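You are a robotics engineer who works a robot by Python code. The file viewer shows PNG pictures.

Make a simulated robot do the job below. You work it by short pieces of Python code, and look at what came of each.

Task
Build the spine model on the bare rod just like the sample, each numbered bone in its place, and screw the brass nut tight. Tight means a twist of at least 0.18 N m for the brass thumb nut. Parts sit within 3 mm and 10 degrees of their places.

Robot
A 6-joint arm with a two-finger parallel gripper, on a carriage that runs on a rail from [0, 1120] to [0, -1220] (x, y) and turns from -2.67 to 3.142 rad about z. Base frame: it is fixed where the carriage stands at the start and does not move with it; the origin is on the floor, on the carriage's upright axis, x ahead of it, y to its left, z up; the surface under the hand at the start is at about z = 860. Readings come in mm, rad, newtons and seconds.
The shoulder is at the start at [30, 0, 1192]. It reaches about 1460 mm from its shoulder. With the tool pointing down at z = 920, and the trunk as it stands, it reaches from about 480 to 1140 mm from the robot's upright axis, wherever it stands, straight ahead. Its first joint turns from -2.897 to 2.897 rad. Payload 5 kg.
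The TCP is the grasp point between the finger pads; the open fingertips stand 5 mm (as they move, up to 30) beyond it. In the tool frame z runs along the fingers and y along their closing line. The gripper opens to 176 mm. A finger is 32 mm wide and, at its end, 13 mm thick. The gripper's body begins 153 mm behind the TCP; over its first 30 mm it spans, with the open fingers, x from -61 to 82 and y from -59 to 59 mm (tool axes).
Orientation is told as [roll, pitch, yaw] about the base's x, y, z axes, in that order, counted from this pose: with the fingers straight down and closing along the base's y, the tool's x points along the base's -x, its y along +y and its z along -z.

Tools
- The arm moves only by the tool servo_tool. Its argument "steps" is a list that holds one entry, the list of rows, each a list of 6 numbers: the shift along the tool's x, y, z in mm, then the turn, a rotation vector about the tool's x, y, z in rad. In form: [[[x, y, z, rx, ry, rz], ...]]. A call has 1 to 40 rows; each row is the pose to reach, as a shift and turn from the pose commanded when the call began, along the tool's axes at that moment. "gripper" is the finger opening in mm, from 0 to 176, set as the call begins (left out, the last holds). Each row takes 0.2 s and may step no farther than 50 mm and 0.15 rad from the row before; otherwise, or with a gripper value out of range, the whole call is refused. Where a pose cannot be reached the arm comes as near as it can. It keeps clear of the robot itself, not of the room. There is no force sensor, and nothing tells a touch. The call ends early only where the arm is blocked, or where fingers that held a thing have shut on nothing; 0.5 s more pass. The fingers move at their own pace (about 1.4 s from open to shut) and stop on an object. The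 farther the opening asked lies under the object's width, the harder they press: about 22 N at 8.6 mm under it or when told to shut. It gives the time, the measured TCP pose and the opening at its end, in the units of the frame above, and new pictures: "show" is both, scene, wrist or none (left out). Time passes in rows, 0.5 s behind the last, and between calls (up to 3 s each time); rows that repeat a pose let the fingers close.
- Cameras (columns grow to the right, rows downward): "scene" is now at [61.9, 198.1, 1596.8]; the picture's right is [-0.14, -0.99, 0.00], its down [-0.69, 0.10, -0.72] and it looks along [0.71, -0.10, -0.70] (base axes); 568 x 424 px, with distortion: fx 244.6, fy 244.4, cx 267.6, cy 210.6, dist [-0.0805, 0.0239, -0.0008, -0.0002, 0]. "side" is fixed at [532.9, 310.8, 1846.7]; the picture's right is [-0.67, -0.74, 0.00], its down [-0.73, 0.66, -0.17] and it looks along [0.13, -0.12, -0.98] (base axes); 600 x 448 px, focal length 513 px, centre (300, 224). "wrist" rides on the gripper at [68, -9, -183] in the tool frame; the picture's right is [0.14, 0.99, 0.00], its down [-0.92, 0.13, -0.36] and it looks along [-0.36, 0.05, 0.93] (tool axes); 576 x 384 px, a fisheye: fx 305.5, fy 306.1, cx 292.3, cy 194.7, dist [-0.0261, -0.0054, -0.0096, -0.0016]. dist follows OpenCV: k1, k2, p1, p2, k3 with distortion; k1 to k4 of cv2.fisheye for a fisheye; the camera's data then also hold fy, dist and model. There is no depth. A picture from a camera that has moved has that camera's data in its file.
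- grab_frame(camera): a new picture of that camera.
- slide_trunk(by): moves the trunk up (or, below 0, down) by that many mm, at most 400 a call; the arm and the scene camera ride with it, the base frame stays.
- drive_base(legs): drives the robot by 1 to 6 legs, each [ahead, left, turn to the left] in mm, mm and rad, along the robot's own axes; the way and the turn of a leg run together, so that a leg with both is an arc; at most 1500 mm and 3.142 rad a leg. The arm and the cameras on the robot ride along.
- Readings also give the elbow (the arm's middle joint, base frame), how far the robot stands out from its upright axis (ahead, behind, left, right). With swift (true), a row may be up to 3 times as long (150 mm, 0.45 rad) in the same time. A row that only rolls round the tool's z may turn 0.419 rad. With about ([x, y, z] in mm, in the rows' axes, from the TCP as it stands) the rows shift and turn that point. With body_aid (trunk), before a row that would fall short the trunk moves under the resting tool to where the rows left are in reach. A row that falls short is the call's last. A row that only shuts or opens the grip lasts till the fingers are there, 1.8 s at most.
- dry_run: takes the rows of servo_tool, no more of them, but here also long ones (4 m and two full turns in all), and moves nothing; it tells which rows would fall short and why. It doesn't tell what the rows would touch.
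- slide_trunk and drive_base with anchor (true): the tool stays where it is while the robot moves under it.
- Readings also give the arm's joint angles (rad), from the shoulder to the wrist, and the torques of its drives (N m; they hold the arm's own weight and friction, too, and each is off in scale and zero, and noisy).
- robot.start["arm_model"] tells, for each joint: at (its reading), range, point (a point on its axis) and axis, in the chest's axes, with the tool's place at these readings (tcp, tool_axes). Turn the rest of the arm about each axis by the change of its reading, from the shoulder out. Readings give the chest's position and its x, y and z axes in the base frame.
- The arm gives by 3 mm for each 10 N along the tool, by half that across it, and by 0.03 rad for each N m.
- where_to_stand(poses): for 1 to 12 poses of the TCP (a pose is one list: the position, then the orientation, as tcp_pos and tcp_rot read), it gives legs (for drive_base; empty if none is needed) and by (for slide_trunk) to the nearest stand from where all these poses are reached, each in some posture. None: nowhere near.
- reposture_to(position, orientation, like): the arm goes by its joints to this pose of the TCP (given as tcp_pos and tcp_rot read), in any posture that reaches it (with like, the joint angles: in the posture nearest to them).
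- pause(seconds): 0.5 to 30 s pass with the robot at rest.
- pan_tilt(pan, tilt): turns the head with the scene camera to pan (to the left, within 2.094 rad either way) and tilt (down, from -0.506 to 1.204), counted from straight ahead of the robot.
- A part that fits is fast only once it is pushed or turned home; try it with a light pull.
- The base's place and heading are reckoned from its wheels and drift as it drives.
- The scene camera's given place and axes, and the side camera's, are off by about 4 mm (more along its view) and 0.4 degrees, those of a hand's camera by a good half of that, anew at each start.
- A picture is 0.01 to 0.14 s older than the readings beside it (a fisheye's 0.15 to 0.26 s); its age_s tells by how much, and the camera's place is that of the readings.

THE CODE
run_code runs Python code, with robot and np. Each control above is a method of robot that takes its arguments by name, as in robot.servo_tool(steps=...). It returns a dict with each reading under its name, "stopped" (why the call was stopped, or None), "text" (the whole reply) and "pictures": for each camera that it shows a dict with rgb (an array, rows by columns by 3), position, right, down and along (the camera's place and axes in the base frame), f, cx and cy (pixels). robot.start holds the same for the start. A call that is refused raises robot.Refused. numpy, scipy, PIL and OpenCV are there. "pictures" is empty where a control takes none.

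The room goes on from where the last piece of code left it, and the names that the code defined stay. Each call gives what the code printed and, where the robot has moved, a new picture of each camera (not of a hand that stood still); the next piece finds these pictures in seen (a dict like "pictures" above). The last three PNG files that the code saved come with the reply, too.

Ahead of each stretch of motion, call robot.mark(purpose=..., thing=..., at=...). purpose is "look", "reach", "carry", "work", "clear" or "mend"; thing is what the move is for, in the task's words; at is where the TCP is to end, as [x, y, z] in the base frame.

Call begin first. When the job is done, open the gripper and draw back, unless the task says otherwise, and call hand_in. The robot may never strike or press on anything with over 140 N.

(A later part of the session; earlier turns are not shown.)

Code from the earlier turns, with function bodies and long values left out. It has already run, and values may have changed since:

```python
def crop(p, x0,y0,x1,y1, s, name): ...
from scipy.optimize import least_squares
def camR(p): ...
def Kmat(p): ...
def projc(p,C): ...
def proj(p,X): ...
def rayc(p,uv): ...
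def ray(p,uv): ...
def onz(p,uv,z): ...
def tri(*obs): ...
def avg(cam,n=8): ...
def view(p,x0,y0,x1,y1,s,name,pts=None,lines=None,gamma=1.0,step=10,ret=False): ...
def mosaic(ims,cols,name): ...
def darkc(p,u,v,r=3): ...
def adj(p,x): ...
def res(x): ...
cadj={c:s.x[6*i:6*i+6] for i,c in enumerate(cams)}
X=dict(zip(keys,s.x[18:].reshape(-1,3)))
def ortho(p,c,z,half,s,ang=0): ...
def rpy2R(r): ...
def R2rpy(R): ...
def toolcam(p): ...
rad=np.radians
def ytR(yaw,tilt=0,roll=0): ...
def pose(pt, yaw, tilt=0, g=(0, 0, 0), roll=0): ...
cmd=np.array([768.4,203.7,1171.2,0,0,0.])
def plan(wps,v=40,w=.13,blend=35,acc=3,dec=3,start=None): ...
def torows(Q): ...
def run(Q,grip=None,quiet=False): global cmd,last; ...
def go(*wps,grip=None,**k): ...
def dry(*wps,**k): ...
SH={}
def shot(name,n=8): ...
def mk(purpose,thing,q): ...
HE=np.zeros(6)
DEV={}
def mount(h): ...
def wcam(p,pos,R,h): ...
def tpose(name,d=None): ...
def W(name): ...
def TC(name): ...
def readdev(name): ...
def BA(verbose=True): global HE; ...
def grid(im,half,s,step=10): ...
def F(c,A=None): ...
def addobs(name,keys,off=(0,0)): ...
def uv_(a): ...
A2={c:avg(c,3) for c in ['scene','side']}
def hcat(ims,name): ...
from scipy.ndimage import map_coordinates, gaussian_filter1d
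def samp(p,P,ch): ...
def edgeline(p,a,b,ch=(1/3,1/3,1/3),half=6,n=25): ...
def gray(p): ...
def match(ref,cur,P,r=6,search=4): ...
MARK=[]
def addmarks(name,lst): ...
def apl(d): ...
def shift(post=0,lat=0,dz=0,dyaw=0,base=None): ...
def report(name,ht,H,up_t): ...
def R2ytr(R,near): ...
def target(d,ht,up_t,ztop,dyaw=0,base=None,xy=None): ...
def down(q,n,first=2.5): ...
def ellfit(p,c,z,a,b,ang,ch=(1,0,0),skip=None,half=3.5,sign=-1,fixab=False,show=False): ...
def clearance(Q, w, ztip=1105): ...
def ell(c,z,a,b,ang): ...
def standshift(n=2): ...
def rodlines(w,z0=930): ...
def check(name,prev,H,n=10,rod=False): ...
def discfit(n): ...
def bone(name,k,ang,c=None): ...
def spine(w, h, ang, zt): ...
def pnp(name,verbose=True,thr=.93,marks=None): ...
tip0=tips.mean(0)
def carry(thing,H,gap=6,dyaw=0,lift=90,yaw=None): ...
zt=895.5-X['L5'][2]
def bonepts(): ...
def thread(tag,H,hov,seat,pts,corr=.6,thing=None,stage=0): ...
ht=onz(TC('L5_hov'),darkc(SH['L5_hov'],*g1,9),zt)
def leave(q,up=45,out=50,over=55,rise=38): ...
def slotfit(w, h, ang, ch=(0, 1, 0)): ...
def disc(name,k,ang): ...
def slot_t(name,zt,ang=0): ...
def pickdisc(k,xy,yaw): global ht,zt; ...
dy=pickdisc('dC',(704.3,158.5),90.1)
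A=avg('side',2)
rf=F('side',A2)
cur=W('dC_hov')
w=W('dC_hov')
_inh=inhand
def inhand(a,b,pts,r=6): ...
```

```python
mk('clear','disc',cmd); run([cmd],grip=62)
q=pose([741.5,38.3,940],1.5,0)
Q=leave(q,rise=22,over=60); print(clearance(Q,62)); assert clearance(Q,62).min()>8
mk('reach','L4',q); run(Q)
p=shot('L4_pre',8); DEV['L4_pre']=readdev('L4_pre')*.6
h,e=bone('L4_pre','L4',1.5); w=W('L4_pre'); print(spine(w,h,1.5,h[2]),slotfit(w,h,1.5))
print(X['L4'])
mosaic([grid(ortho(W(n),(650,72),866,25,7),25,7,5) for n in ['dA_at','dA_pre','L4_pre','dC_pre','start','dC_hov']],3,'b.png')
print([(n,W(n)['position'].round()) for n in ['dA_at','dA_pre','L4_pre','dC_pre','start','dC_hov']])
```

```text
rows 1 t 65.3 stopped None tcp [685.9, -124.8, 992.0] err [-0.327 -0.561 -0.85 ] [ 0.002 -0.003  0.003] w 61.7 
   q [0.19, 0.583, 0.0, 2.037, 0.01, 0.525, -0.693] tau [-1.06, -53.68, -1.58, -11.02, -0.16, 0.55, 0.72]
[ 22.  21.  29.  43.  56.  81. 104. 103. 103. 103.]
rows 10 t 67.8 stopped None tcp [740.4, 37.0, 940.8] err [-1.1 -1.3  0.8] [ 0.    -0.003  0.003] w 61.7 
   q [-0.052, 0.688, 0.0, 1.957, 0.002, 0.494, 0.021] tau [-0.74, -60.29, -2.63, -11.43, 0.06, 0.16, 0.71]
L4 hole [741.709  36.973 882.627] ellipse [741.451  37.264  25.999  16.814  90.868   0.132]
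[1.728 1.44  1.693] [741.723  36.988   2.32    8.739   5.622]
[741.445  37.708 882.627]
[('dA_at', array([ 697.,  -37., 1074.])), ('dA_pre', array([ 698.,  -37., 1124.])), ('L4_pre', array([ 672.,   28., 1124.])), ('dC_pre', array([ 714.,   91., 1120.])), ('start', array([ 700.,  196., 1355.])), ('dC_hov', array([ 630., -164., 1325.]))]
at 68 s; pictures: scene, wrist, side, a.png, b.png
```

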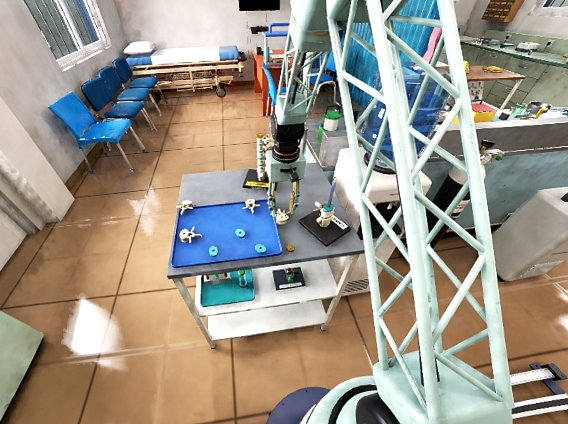

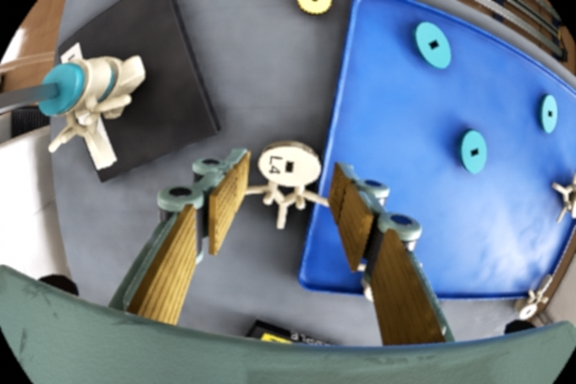

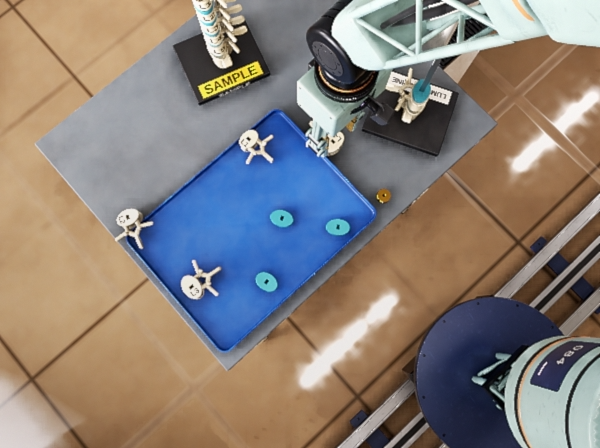

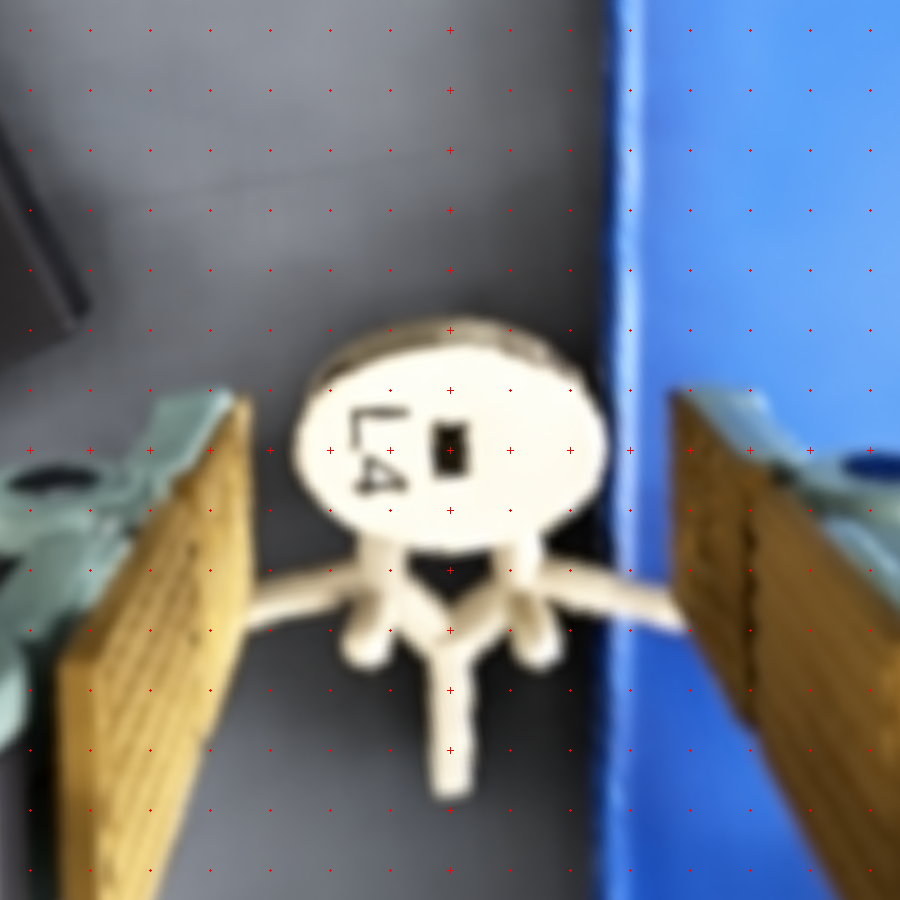

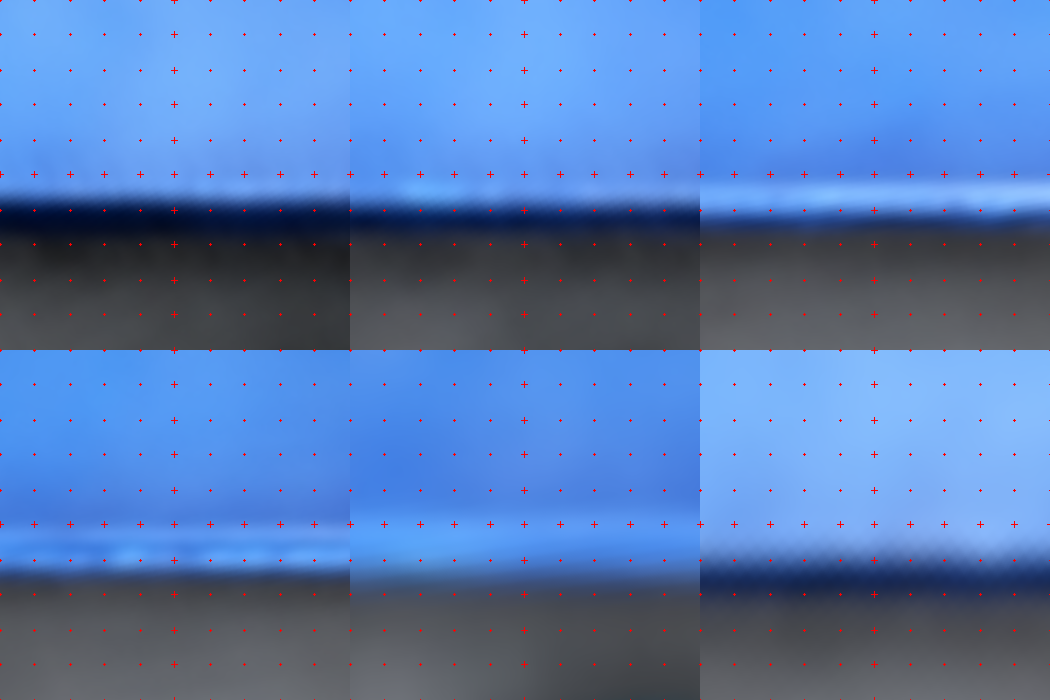

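```python
addobs('dC_pre',['dC','dD','dB','dE','nut','L1']); addobs('L4_pre',['L4','dB','dD','dE']); 
keep={n:DEV[n].copy() for n in DEV}; HEk=HE.copy(); ck=dict(cadj)
BA(False); print({k:X[k].round(1) for k in ['dA','dB','dC','dD','dE','nut','L1','L2','L3','L4','L5']}, DEV['L4_pre'], DEV['S_near']-keep['S_near'])
def ends(w,c,ang,z,rng,ch=(1,0,0)):
    s=np.arange(*rng,.05); P=np.c_[np.array(c[:2])+np.outer(s,uv_(ang)),np.full(len(s),z)]
    return s[gaussian_filter1d(samp(w,P,ch),8,order=1).argmin()]
ims=[]
for n in ['start','dA_pre','dA_at','S_near','S_in2','L4_pre']:
    ims.append(grid(ortho(W(n),X['L4']+[22,0,0],876,52,4.6,rad(91.5)),52,4.6)); print(n,((X['L4']-W(n)['position'])/(W(n)['position'][2]-876))[:2])
mosaic(ims,3,'a.png')
```

```text
dC_pre dC [-0.7  -0.33]; dC_pre dD [-0.49 -0.51]; dC_pre dB [-0.61 -0.73]; dC_pre dE [-0.17 -1.12]; dC_pre nut [-0.97 -0.68]; dC_pre L1 [0.06 0.08]; 
L4_pre L4 [-0.93  0.16]; L4_pre dB [ 0.11 -0.67]; L4_pre dD [0.47 0.27]; L4_pre dE [0.66 0.01]; 
cost 82.55185819964413 HE [ 1.172  1.278 -0.422] [-1.315 -1.822 -0.573] finger z [(175.8, np.float64(4.8)), (111.8, np.float64(23.5)), (102, np.float64(26.9)), (96, np.float64(27.6)), (55.7, np.float64(30.7))]
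{'dA': array([663.6,  24.1, 865.2]), 'dB': array([610.9, 143.5, 869.4]), 'dC': array([704. , 158.6, 869.6]), 'dD': array([696.8, 212.7, 869.7]), 'dE': array([624.6, 315.7, 869.8]), 'nut': array([597.2,  34.1, 866.6]), 'L1': array([856.4, 157.1, 883.3]), 'L2': array([894.3, 432. , 883.4]), 'L3': array([709.6, 425.9, 886. ]), 'L4': array([741.5,  37.5, 883. ]), 'L5': array([812.9, 331. , 887.2])} [-0.582 -0.363 -0.276 -0.001 -0.003  0.002] [-0.202 -0.08   0.061  0.     0.001  0.   ]
start [ 0.087 -0.331]
dA_pre [0.177 0.303]
dA_at [0.225 0.378]
S_near [0.051 0.298]
S_in2 [0.112 0.383]
L4_pre [0.281 0.037]
at 68 s; pictures: a.png
```

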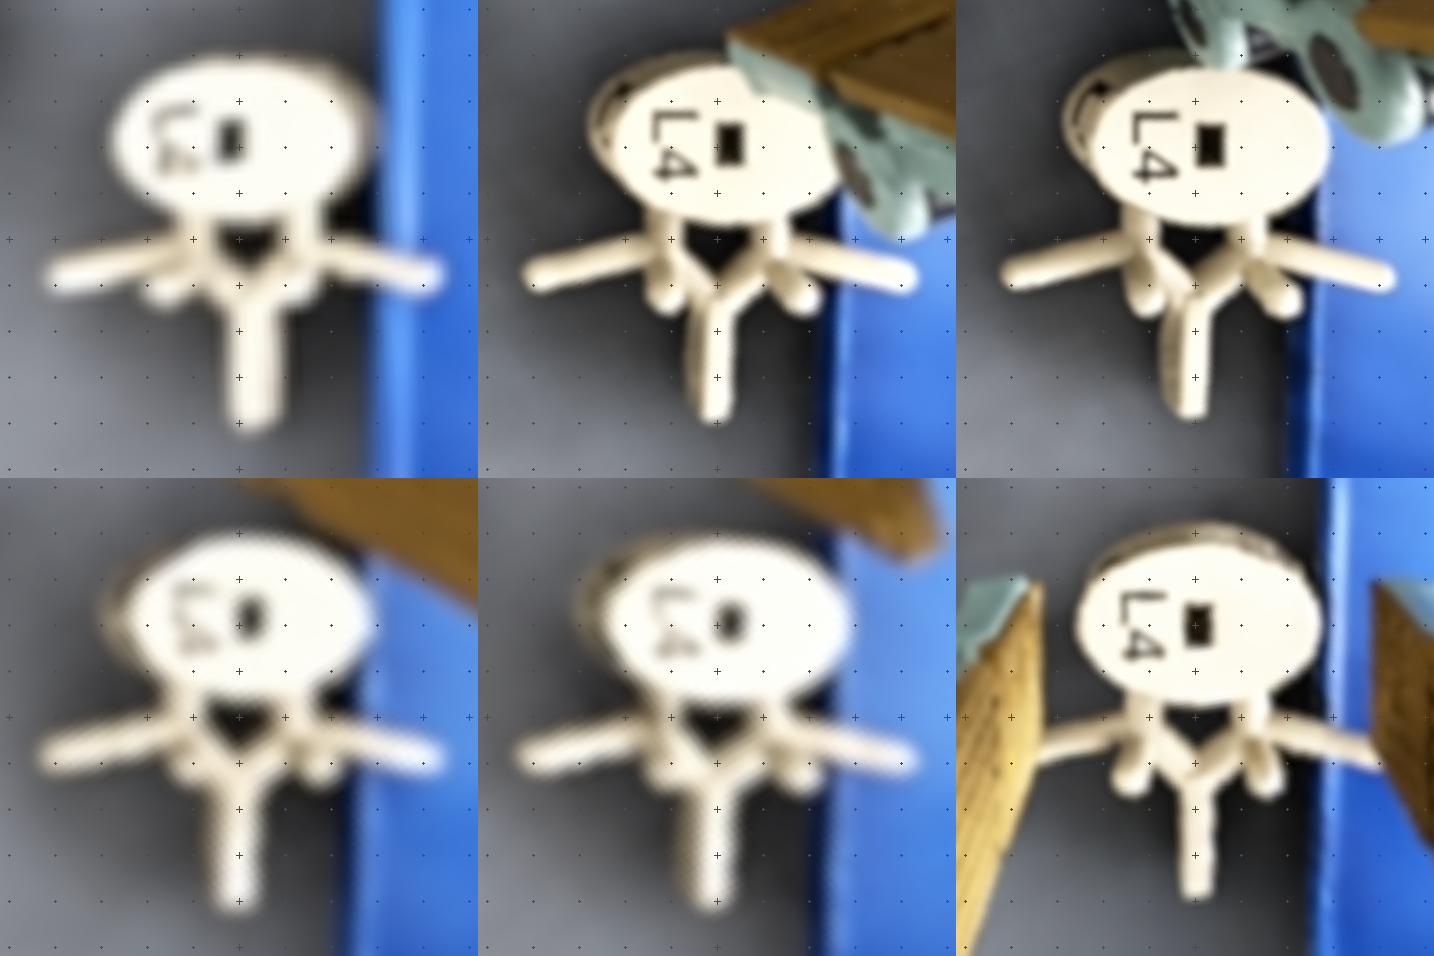

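```python
HE=HEk.copy(); DEV.update(keep); cadj.update(ck)
q=pose([741.2,37.5,904.8],1.6,0)
mk('reach','L4',q); go(q,v=18,acc=2,dec=3)
shot('L4_at',6)
run([cmd],grip=39); p=shot('L4_grip',8)
zt=(cmd[2]+last['tcp_pos'][2])/2+.3-882.6; ht,s=slot_t('L4_grip',zt); print(ht,s,inhand('L4_at','L4_grip',bonepts()))
def arcs(name,a,b,H):
    # centre of the lower front edge of the held body, in the tool frame
    T=TC(name); th=rad(np.arange(-48,49,3.)); c=ht[:2].copy()
    for it in range(3):
        P=c+np.c_[b*np.cos(th),a*np.sin(th)]; N=np.c_[np.cos(th)/b,np.sin(th)/a]; N/=np.linalg.norm(N,axis=1,keepdims=True)
        s=np.arange(-2.5,3,.04); Q=P[:,None]+N[:,None]*s[None,:,None]
        g=gaussian_filter1d(samp(T,np.concatenate([Q,np.full(Q.shape[:2]+(1,),ht[2]+H)],2),(1,0,0)),10,axis=1,order=1,mode='nearest'); o=s[g.argmin(1)]
        c+=least_squares(lambda d:N@d-o,[0,0],loss='cauchy',f_scale=.25).x
    return c-ht[:2]
print('L4',arcs('L4_grip',26,17.3,26),spine(TC('L4_grip'),ht,180,zt+16))
hk=ht.copy(); ht=np.array([-.9,-.45,8.45]); print('L5',arcs('L5_grip',27.3,18,26),spine(TC('L5_grip'),ht,180,ht[2]+16)); ht=hk
hcat([view(SH['L4_at'],225,140,355,280,5,'',ret=True),view(p,225,140,355,280,5,'',ret=True)],'a.png')
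```

```text
rows 4 t 69.0 stopped None tcp [740.7, 37.3, 904.8] err [-0.5 -0.2  0. ] [-0.     0.003  0.   ] w 61.7 
   q [-0.052, 0.737, 0.0, 1.963, 0.003, 0.443, 0.019] tau [-0.9, -59.3, -2.36, -9.7, -0.13, 0.27, 0.84]
rows 1 t 69.5 stopped None tcp [740.7, 37.3, 904.7] err [-0.5 -0.2 -0.1] [-0.     0.002  0.   ] w 50.7 
   q [-0.052, 0.737, 0.0, 1.963, 0.003, 0.443, 0.019] tau [-0.66, -59.47, -2.31, -8.8, -0.12, 0.27, 0.6]
[-1.808 -0.223 22.45 ] [-1.808 -0.223  0.198  9.029  6.114] [[-0.46  1.05  0.99]
 [-0.3   1.4   1.  ]]
L4 [-0.757  0.323] [180.13  179.97  180.331]
L5 [0.37  0.272] [179.609 179.761 179.89 ]
at 70 s; pictures: scene, wrist, side, a.png
```

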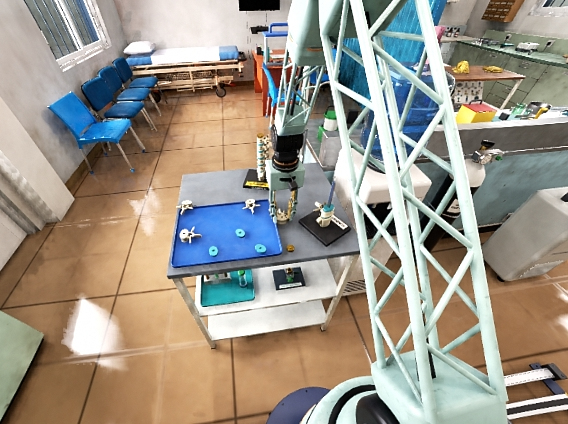

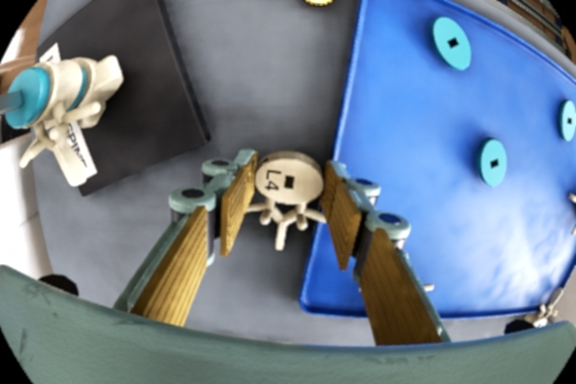

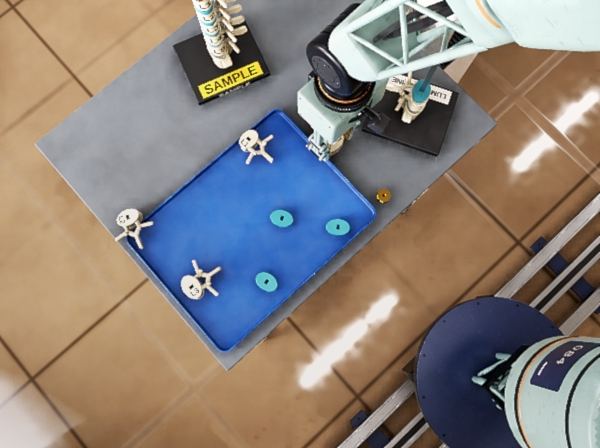

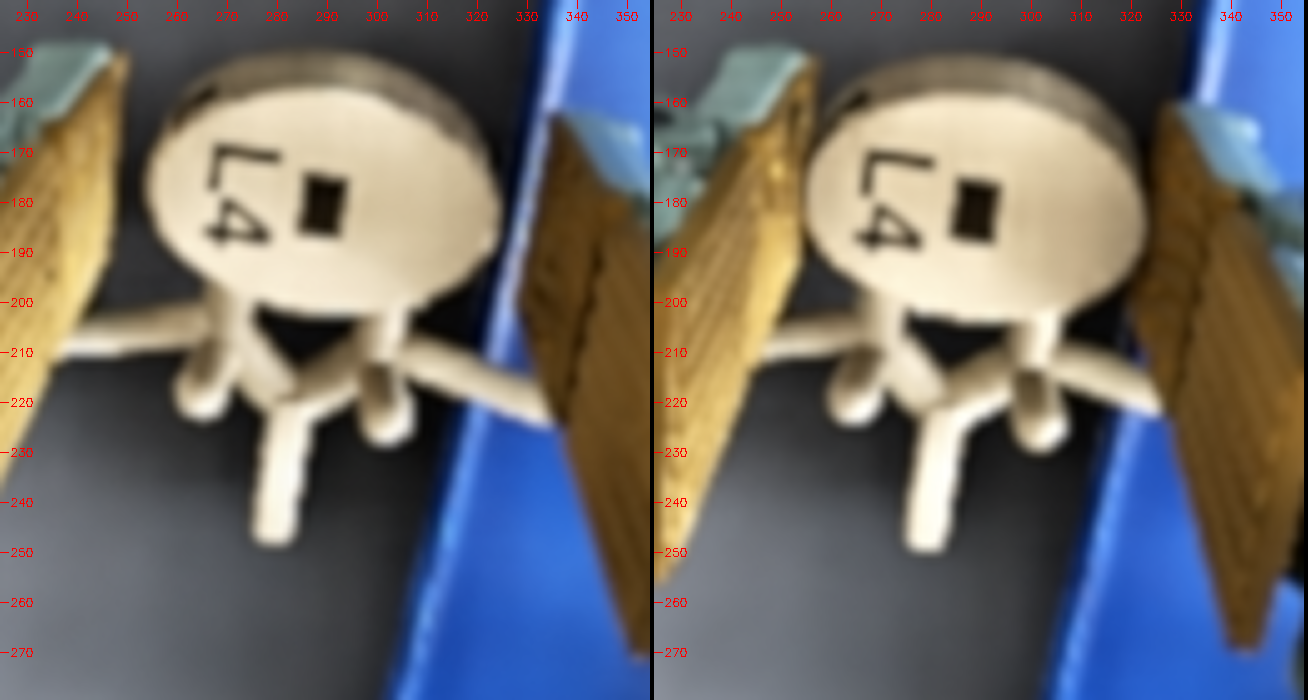

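```python
carry('L4',26,gap=7)
print(np.median(standshift(),0)); check('L4_hov',None,26,rod=True)
print(inhand('L4_grip','L4_hov',bonepts()),slot_t('L4_hov',zt),arcs('L4_hov',26,17.3,26))
hk=ht.copy(); ht=np.array([-.9,-.45,8.45]); print('L5',arcs('L5_hov',27.3,18,26),slot_t('L5_hov',8.45)); ht=slot_t('L4_at',zt)[0]; print('L4 at',ht,arcs('L4_at',26,17.3,26)); ht=hk
```

```text
rows 16 t 73.1 stopped None tcp [685.8, -125.8, 1158.2] err [ 0.867 -0.685  0.55 ] [-0.001  0.001 -0.002] w 50.7 
   q [0.188, 0.393, 0.0, 1.916, 0.0, 0.836, -0.679] tau [-0.7, -47.23, -1.32, -13.41, 0.16, 0.3, 0.75]
[-0.555  0.685  1.   ]
L4_hov dev [ 0.09 -0.49  1.2 ] [-4.7 -2.9 -3.6] n 29 med px 0.18 bad [(36, 2.0)]
  top z 1136.4 bottom z 1110.4 rod-top [0.01 0.59] rod-bottom [0.06 0.62] tip px [289.9 168.6]
[[-0.25 -0.37  0.95]
 [ 0.28  0.04  0.99]] (array([-2.44 , -0.313, 22.45 ]), array([-2.44 , -0.313,  0.175,  8.212,  5.78 ])) [-0.533  1.171]
L5 [0.116 0.106] (array([-1.002, -0.435,  8.45 ]), array([-1.002, -0.435, -0.473,  8.981,  6.   ]))
L4 at [-0.965 -0.124 22.45 ] [-0.939  0.164]
at 73 s; pictures: scene, wrist, side, a.png
```

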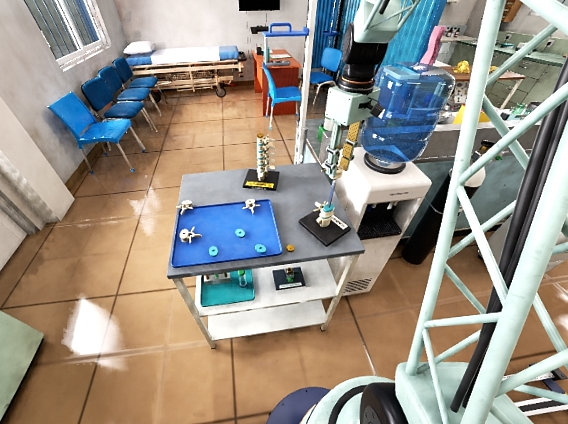

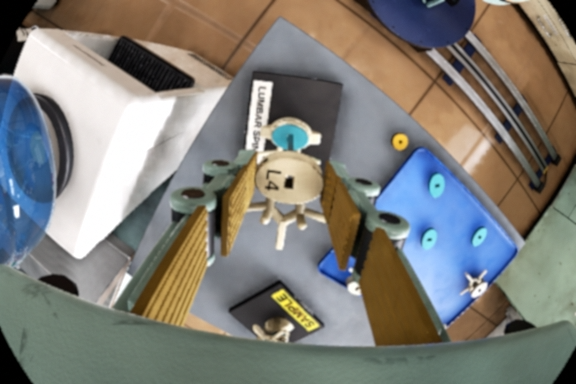

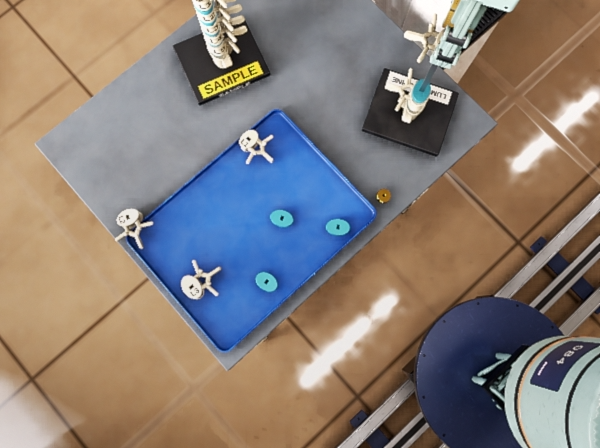

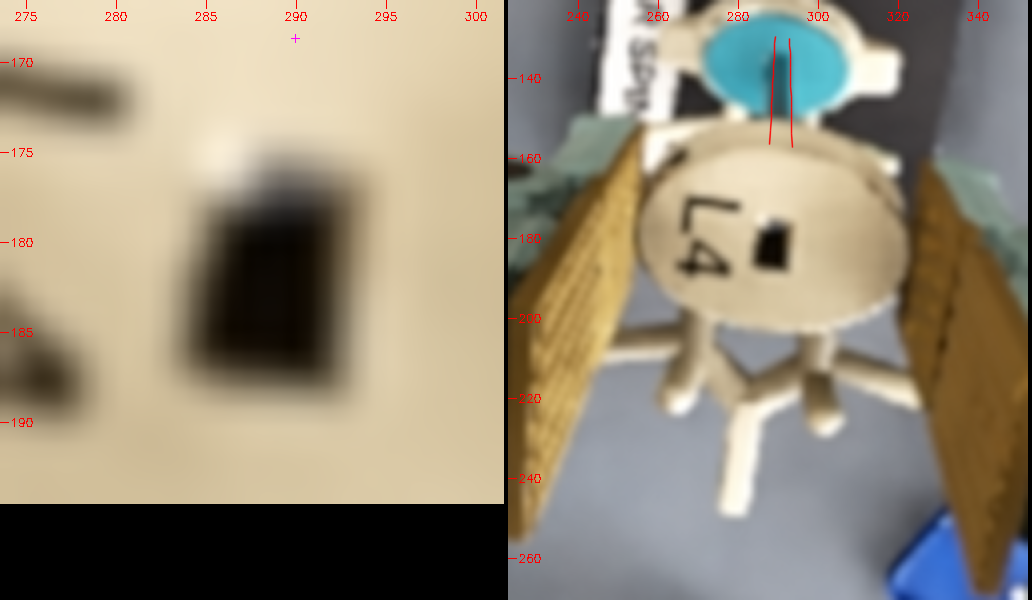

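```python
zt=21.5; ht=slot_t('L4_grip',zt)[0]; print(ht)
ok=thread('L4',26,'L4_hov',969.5,bonepts(),corr=.4)
```

```text
[-1.485 -0.259 21.5  ]
rows 4 t 74.3 stopped None tcp [683.1, -124.5, 1142.4] err [-1.843  0.314  1.7  ] [-0.001  0.001 -0.002] w 50.7 
   q [0.19, 0.407, 0.0, 1.937, 0.0, 0.801, -0.679] tau [-1.45, -46.66, -1.06, -14.36, -0.09, 0.38, 0.86]
L4_in0 dev [-1.94 -0.81 -0.31] [-4.  -1.3 -4.3] n 29 med px 0.16 bad [(36, 1.4)]
  top z 1118.9 bottom z 1092.9 rod-top [ 2.15 -0.34] rod-bottom [ 2.22 -0.35] tip px [288.2 177.6]
  in hand [[-0.02, 0.03, 1.0], [0.02, 0.1, 1.0]]
rows 4 t 75.4 stopped None tcp [684.7, -126.0, 1117.1] err [-0.371 -1.127  0.4  ] [-0.    -0.    -0.002] w 50.7 
   q [0.19, 0.435, 0.0, 1.953, 0.002, 0.757, -0.679] tau [-1.82, -49.25, -1.92, -13.85, -0.27, 0.0, 0.98]
L4_in1 dev [ 0.14 -1.02  0.36] [-3.3 -2.2 -3.5] n 29 med px 0.17 bad [(24, 0.6), (36, 1.0)]
  top z 1095.6 bottom z 1069.6 rod-top [0.3  0.94] rod-bottom [0.35 0.92] tip px [290.1 185.8]
  in hand [[0.02, -0.02, 1.0], [-0.01, 0.12, 1.0]]
rows 6 t 77.0 stopped None tcp [685.3, -124.4, 1016.8] err [0.1   0.532 0.6  ] [-0.005 -0.002 -0.002] w 50.7 
   q [0.185, 0.548, 0.0, 2.026, -0.007, 0.569, -0.668] tau [-3.44, -52.91, -2.7, -9.46, 0.34, 0.55, 0.64]
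L4_seat dev [-0.3  -0.45  1.51] [-6.2 -2.7 -4.1] n 19 med px 0.18 bad [(37, 1.2)]
  top z 996.2 bottom z 970.2 rod-top [0.36 0.4 ] rod-bottom [0.43 0.46] tip px [287.1 270.2]
  in hand [[0.13, 0.1, 0.97], [-3.36, 0.8, 0.84]]
at 77 s; pictures: scene, wrist, side, a.png
```

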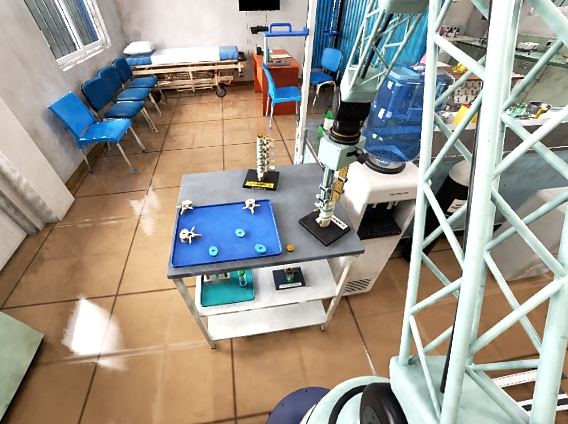

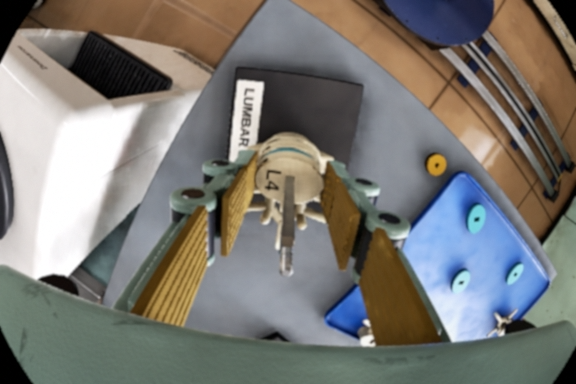

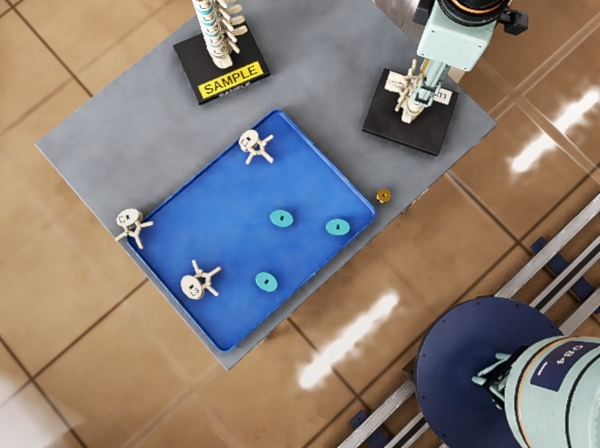

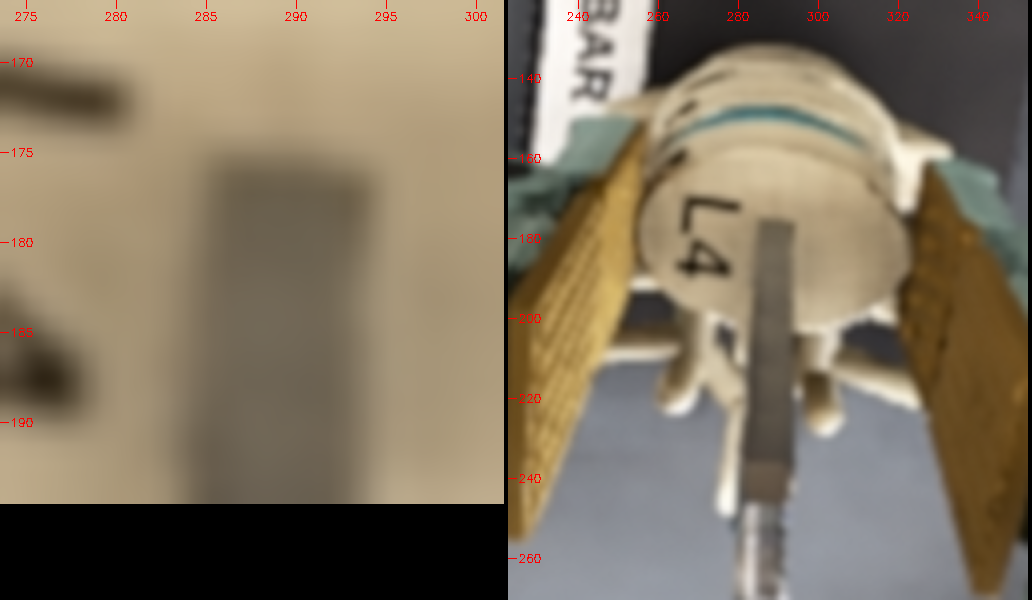

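```python
def release(tag,thing,w,pts):
    mk('clear',thing,cmd); run([cmd],grip=w); n=tag+'_rel'; shot(n,6); DEV[n]=DEV[tag+'_seat'].copy(); pnp(n)
    if pts is not None:
        pos,R=tpose(tag+'_seat'); P=pos+R@pts[0]; m=match(W(tag+'_seat'),W(n),P); d=m[0]-proj(W(n),P)[0]; k=proj(W(n),P+[0,0,1])[0]-proj(W(n),P)[0]
        print('  settled by about',round(d[1]/k[1],1),'mm; top z',round(P[2]+d[1]/k[1],1),d.round(2))
release('L4','L4',62,bonepts())
q=pose([696.8,212.7,935],-58,0)
Q=leave(q,rise=26); print(clearance(Q,62)); assert clearance(Q,62).min()>8
mk('reach','disc',q); run(Q)
p=shot('dD_pre',8); DEV['dD_pre']=readdev('dD_pre')*.6
h,e=disc('dD_pre','dD',32)
view(SH['L4_rel'],265,225,310,285,16,'b.png')
```

```text
rows 1 t 77.8 stopped None tcp [685.5, -122.9, 1016.9] err [0.3   2.032 0.7  ] [ 0.004  0.001 -0.   ] w 61.4 
   q [0.188, 0.55, 0.0, 2.025, 0.009, 0.571, -0.684] tau [1.21, -53.38, -1.04, -11.21, -0.08, 0.5, 0.81]
L4_rel dev [ 0.02  1.08 -0.1 ] [-0.2 -4.2 -3.6] n 21 med px 0.25 bad [(19, 0.7), (24, 0.9), (35, 2.9), (37, 0.7)]
  settled by about -4.0 mm; top z 992.2 [-0.14 -1.81]
[ 24.  29.  29.  35.  37.  55.  82. 111. 137. 163. 182. 202. 225. 245. 252. 253. 253.]
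rows 17 t 81.7 stopped None tcp [696.5, 213.3, 934.1] err [-0.3  0.6 -0.9] [0. 0. 0.] w 61.4 
   q [-0.309, 0.686, 0.0, 1.984, 0.002, 0.473, 1.319] tau [-1.2, -59.27, -2.17, -9.6, -0.4, 0.29, 1.3]
dD [697.457 212.527 869.672] ell [697.397 213.287  22.729  16.671  33.054   0.118] slot [697.497 212.467 122.601   8.592   5.782]
at 82 s; pictures: scene, wrist, side, a.png, b.png
```

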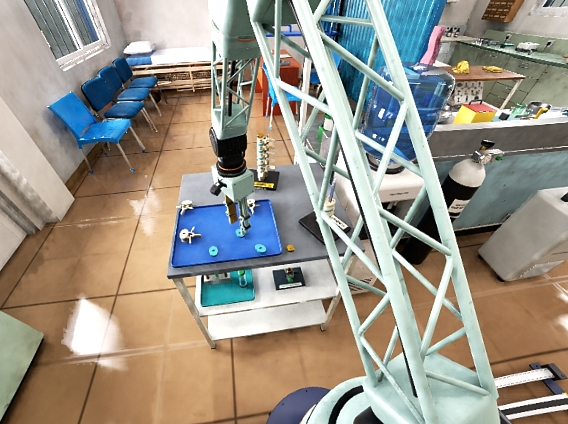

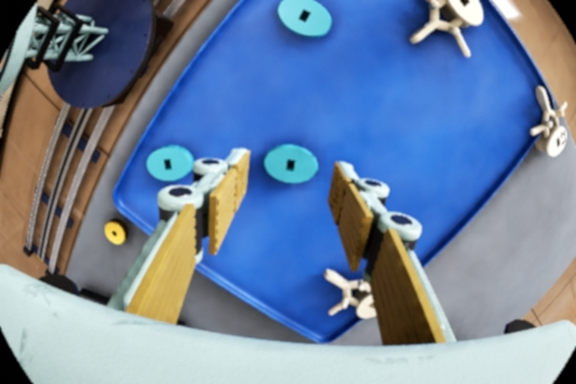

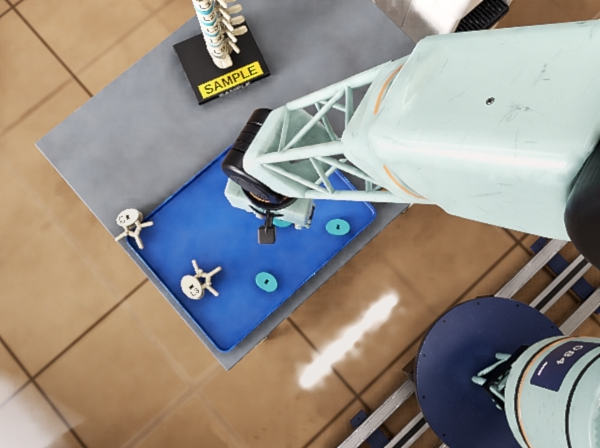

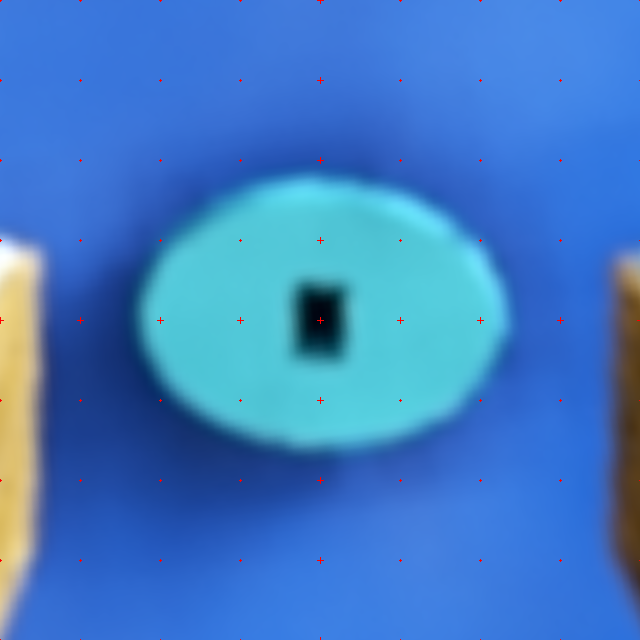

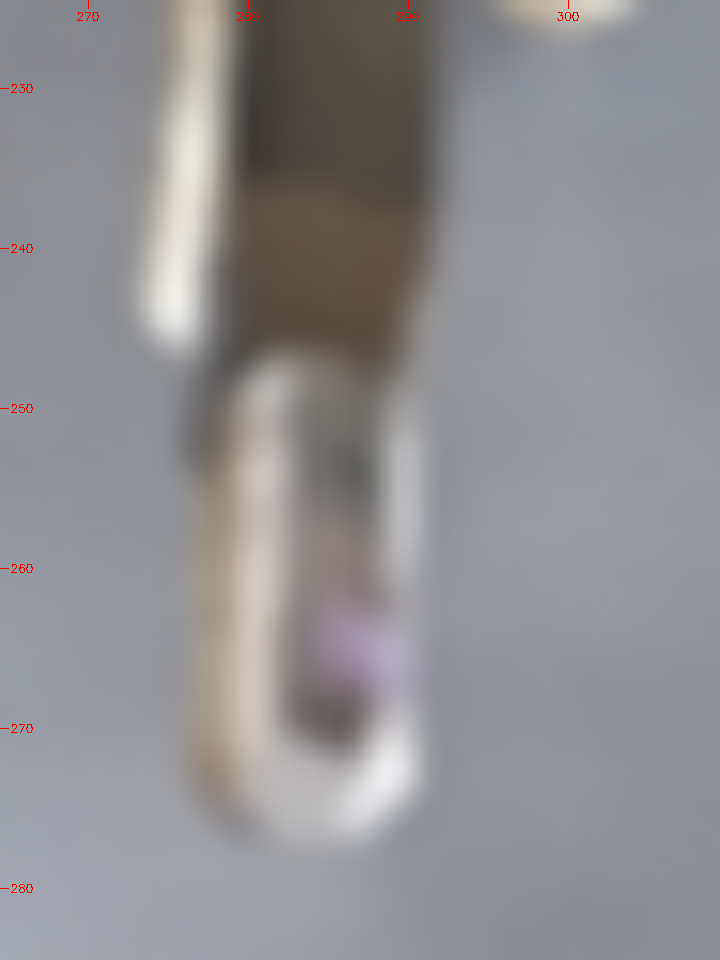

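```python
dy=pickdisc('dD',(697.1,212.6),-57.5); print(dy)
if 43<last['width']<48 and abs(dy)<4:
    carry('disc',9,dyaw=dy); print(np.median(standshift(),0)); check('dD_hov',None,9,rod=True); print(discfit('dD_grip'),discfit('dD_hov'))
```

```text
rows 5 t 82.8 stopped None tcp [697.0, 213.3, 894.7] err [-0.1  0.7  2.5] [-0.    -0.004  0.002] w 56.1 
   q [-0.309, 0.742, 0.0, 1.991, -0.003, 0.405, 1.316] tau [-0.95, -56.9, -2.49, -7.62, 0.09, 0.67, 0.7]
rows 1 t 83.8 stopped None tcp [696.5, 212.9, 894.0] err [-0.6  0.3  1.8] [-0.    -0.001  0.001] w 46.1 
   q [-0.307, 0.742, 0.0, 1.993, 0.0, 0.407, 1.309] tau [-0.45, -56.03, -2.21, -8.65, -0.23, 0.31, 0.67]
slot [-0.507 -0.155 -0.44   9.312  6.022] ell [ 0.709 -0.009 22.349 17.014 90.637  0.084] zt 24.5
0.27780083367125136
rows 21 t 88.4 stopped None tcp [687.7, -124.6, 1141.7] err [ 1.586 -0.032  0.   ] [0.001 0.001 0.001] w 46.1 
   q [0.188, 0.412, 0.0, 1.929, 0.003, 0.806, -0.689] tau [-0.45, -49.83, -1.55, -13.79, -0.28, 0.61, 0.97]
[-0.555  0.675  1.   ]
dD_hov dev [-0.01 -0.76 -0.11] [-1.7 -1.4  0.3] n 27 med px 0.18 bad []
  top z 1117.1 bottom z 1108.1 rod-top [0.23 0.7 ] rod-bottom [0.25 0.68] tip px [290.1 173.7]
[ 0.668 -0.065 22.174 17.039 89.044  0.111] [ 0.132 -0.165 22.094 16.435 95.862  0.159]
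at 88 s; pictures: scene, wrist, side, a.png
```

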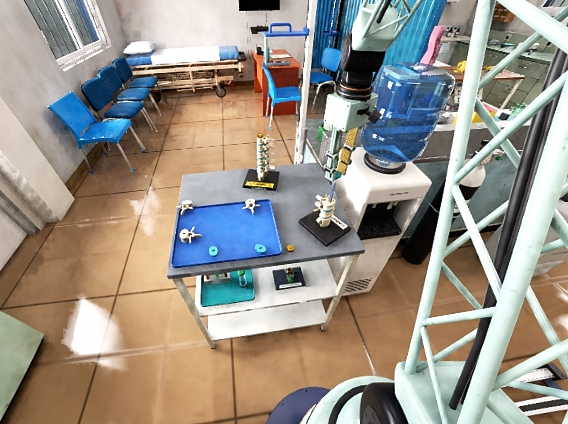

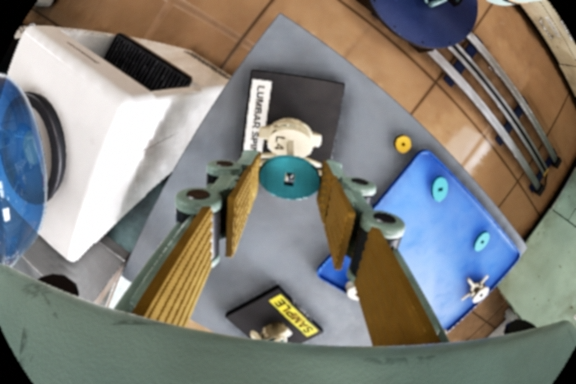

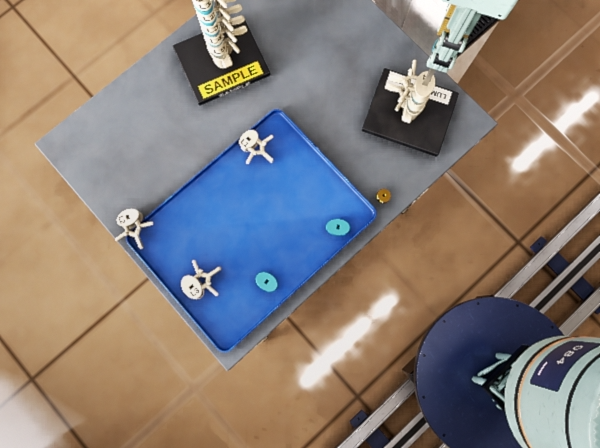

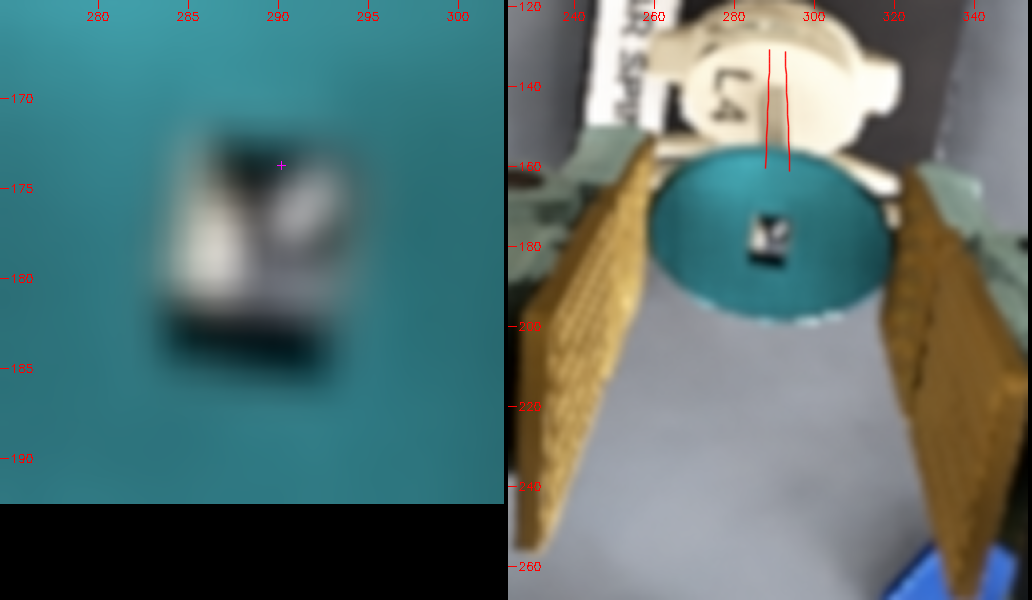

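```python
for n in ['dA_hov','dC_hov','dD_hov']:
    print(n,[ellfit(TC(n),ht,ht[2],22.5,16.4,90,ch=ch,sign=sg,half=2,skip=lambda t:(abs(t-90)<12)|(abs(t-270)<12)).round(2) for ch,sg in [((1,0,0),1),((-1,0,1),-1)]])
hcat([grid(ortho(TC(n),ht,ht[2],28,8,rad(90)),28,8,5) for n in ['dC_hov','dD_hov','dD_grip']],'a.png')
```

```text
dA_hov [array([ 0.77, -0.18, 22.95, 15.86, 90.57,  0.07]), array([ 0.73, -0.17, 22.22, 16.61, 92.74,  0.1 ])]
dC_hov [array([ 0.91, -0.28, 23.02, 16.12, 91.58,  0.12]), array([ 0.38, -0.22, 22.24, 16.47, 91.55,  0.08])]
dD_hov [array([ 0.85, -0.35, 22.67, 16.22, 92.77,  0.13]), array([ 0.46, -0.17, 22.31, 16.29, 94.32,  0.17])]
at 88 s; pictures: a.png
```

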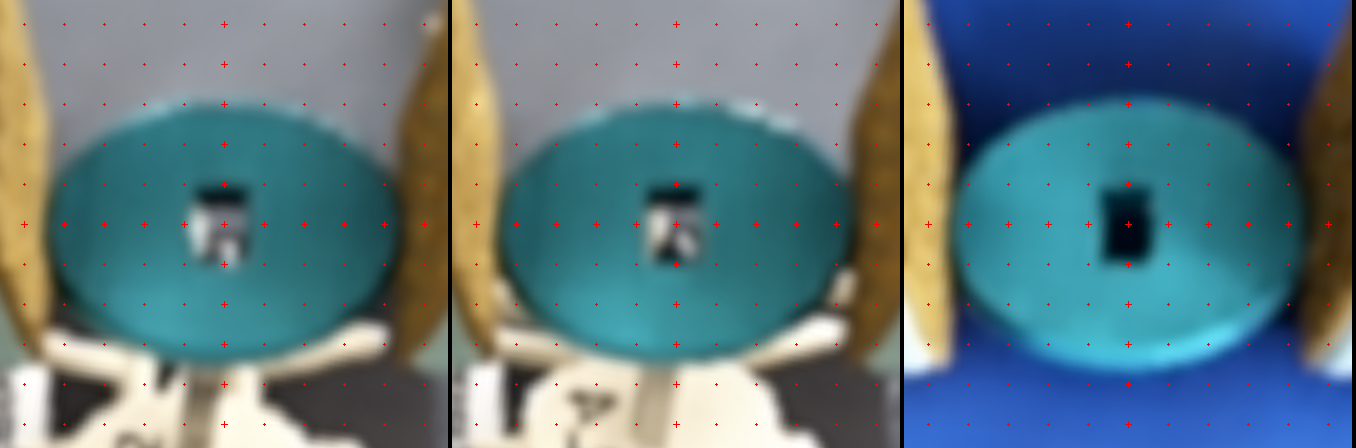

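```python
ok=thread('dD',9,'dD_hov',994.5,None,corr=.3,thing='disc')
if ok and abs(DEV['dD_seat'][2])<4.5:
    release('dD','disc',60,None); view(SH['dD_rel'],220,110,360,280,5,'b.png')
    q=pose([709.4,426.8,940],-95.5,0)
    Q=leave(q,rise=22); print(clearance(Q,60)); assert clearance(Q,60).min()>8
    mk('reach','L3',q); run(Q)
    p=shot('L3_pre',8); DEV['L3_pre']=readdev('L3_pre')*.6
    h,e=bone('L3_pre','L3',-95.5); w=W('L3_pre'); print(spine(w,h,-95.5,h[2]),slotfit(w,h,-95.5))
```

```text
rows 4 t 89.5 stopped None tcp [688.0, -125.0, 1126.4] err [ 1.916 -0.647 -0.3  ] [0.002 0.003 0.003] w 46.1 
   q [0.188, 0.429, 0.0, 1.939, 0.003, 0.78, -0.689] tau [-0.51, -51.31, -2.32, -13.63, -0.21, 0.52, 0.72]
dD_in0 dev [ 0.88 -0.88 -0.28] [-1.5 -1.6  0.2] n 28 med px 0.19 bad [(24, 0.8)]
  top z 1101.9 bottom z 1092.9 rod-top [-0.58  1.02] rod-bottom [-0.57  1.  ] tip px [290.7 179. ]
  in hand [[0.11, 0.01, 1.0], [-0.06, 0.07, -0.89]]
rows 4 t 90.7 stopped None tcp [686.0, -125.3, 1103.2] err [-0.099 -0.84   0.5  ] [ 0.005 -0.001  0.003] w 46.1 
   q [0.19, 0.449, 0.0, 1.963, 0.009, 0.733, -0.695] tau [0.43, -51.41, -2.78, -11.61, -0.63, 1.29, 0.69]
dD_in1 dev [-0.38 -0.69  2.38] [ 0.1 -5.4  1.2] n 27 med px 0.18 bad [(24, 0.8), (36, 1.5), (37, 0.8)]
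  top z 1080.6 bottom z 1071.6 rod-top [0.38 0.37] rod-bottom [0.36 0.35] tip px [289.5 190.7]
  in hand [[0.29, -0.04, 1.0], [-0.1, 0.35, -1.1]]
rows 5 t 92.0 stopped None tcp [686.7, -124.9, 1027.3] err [ 0.586 -0.332  0.1  ] [-0.003 -0.003  0.002] w 46.1 
   q [0.188, 0.538, 0.0, 2.019, 0.005, 0.585, -0.691] tau [-1.37, -52.14, -2.73, -10.32, -0.08, 1.57, 0.56]
dD_seat dev [-0.36 -0.83 -0.51] [-0.9 -3.2  0.6] n 19 med px 0.26 bad [(19, 0.6), (24, 0.7), (35, 10.6)]
  top z 1002.2 bottom z 993.2 rod-top [0.53 0.6 ] rod-bottom [0.52 0.58] tip px [289.3 257.1]
  in hand [[0.38, -0.03, 1.0], [-0.09, 0.44, -1.39]]
rows 1 t 92.5 stopped None tcp [686.6, -124.9, 1027.2] err [ 0.486 -0.332  0.   ] [-0.001 -0.002  0.002] w 60.1 
   q [0.188, 0.538, 0.0, 2.019, 0.005, 0.585, -0.691] tau [-0.45, -51.47, -2.83, -10.93, 0.0, 0.56, 0.77]
dD_rel dev [-0.66 -0.63 -1.51] [-1.7 -5.7  0.9] n 20 med px 0.26 bad [(18, 0.6), (19, 0.7), (35, 7.2), (37, 1.0)]
[ 30.  28.  30.  39.  47.  72. 104. 139. 169. 200. 229. 253. 280. 311. 343. 378. 415. 453. 483. 491. 490. 490.]
rows 22 t 97.4 stopped None tcp [711.0, 425.4, 941.9] err [ 1.6 -1.4  1.9] [ 0.002  0.002 -0.001] w 60.1 
   q [-0.559, 0.773, 0.0, 1.73, 0.003, 0.641, 2.222] tau [0.66, -65.45, -2.92, -11.73, 0.11, 0.36, 0.72]
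L3 hole [709.717 426.125 886.037] ellipse [709.975 428.199  24.096  19.596  -9.671   0.179]
[-95.565 -95.828 -95.61 ] [709.726 426.085 -93.958   8.934   5.89 ]
at 97 s; pictures: scene, wrist, side, b.png, a.png
```

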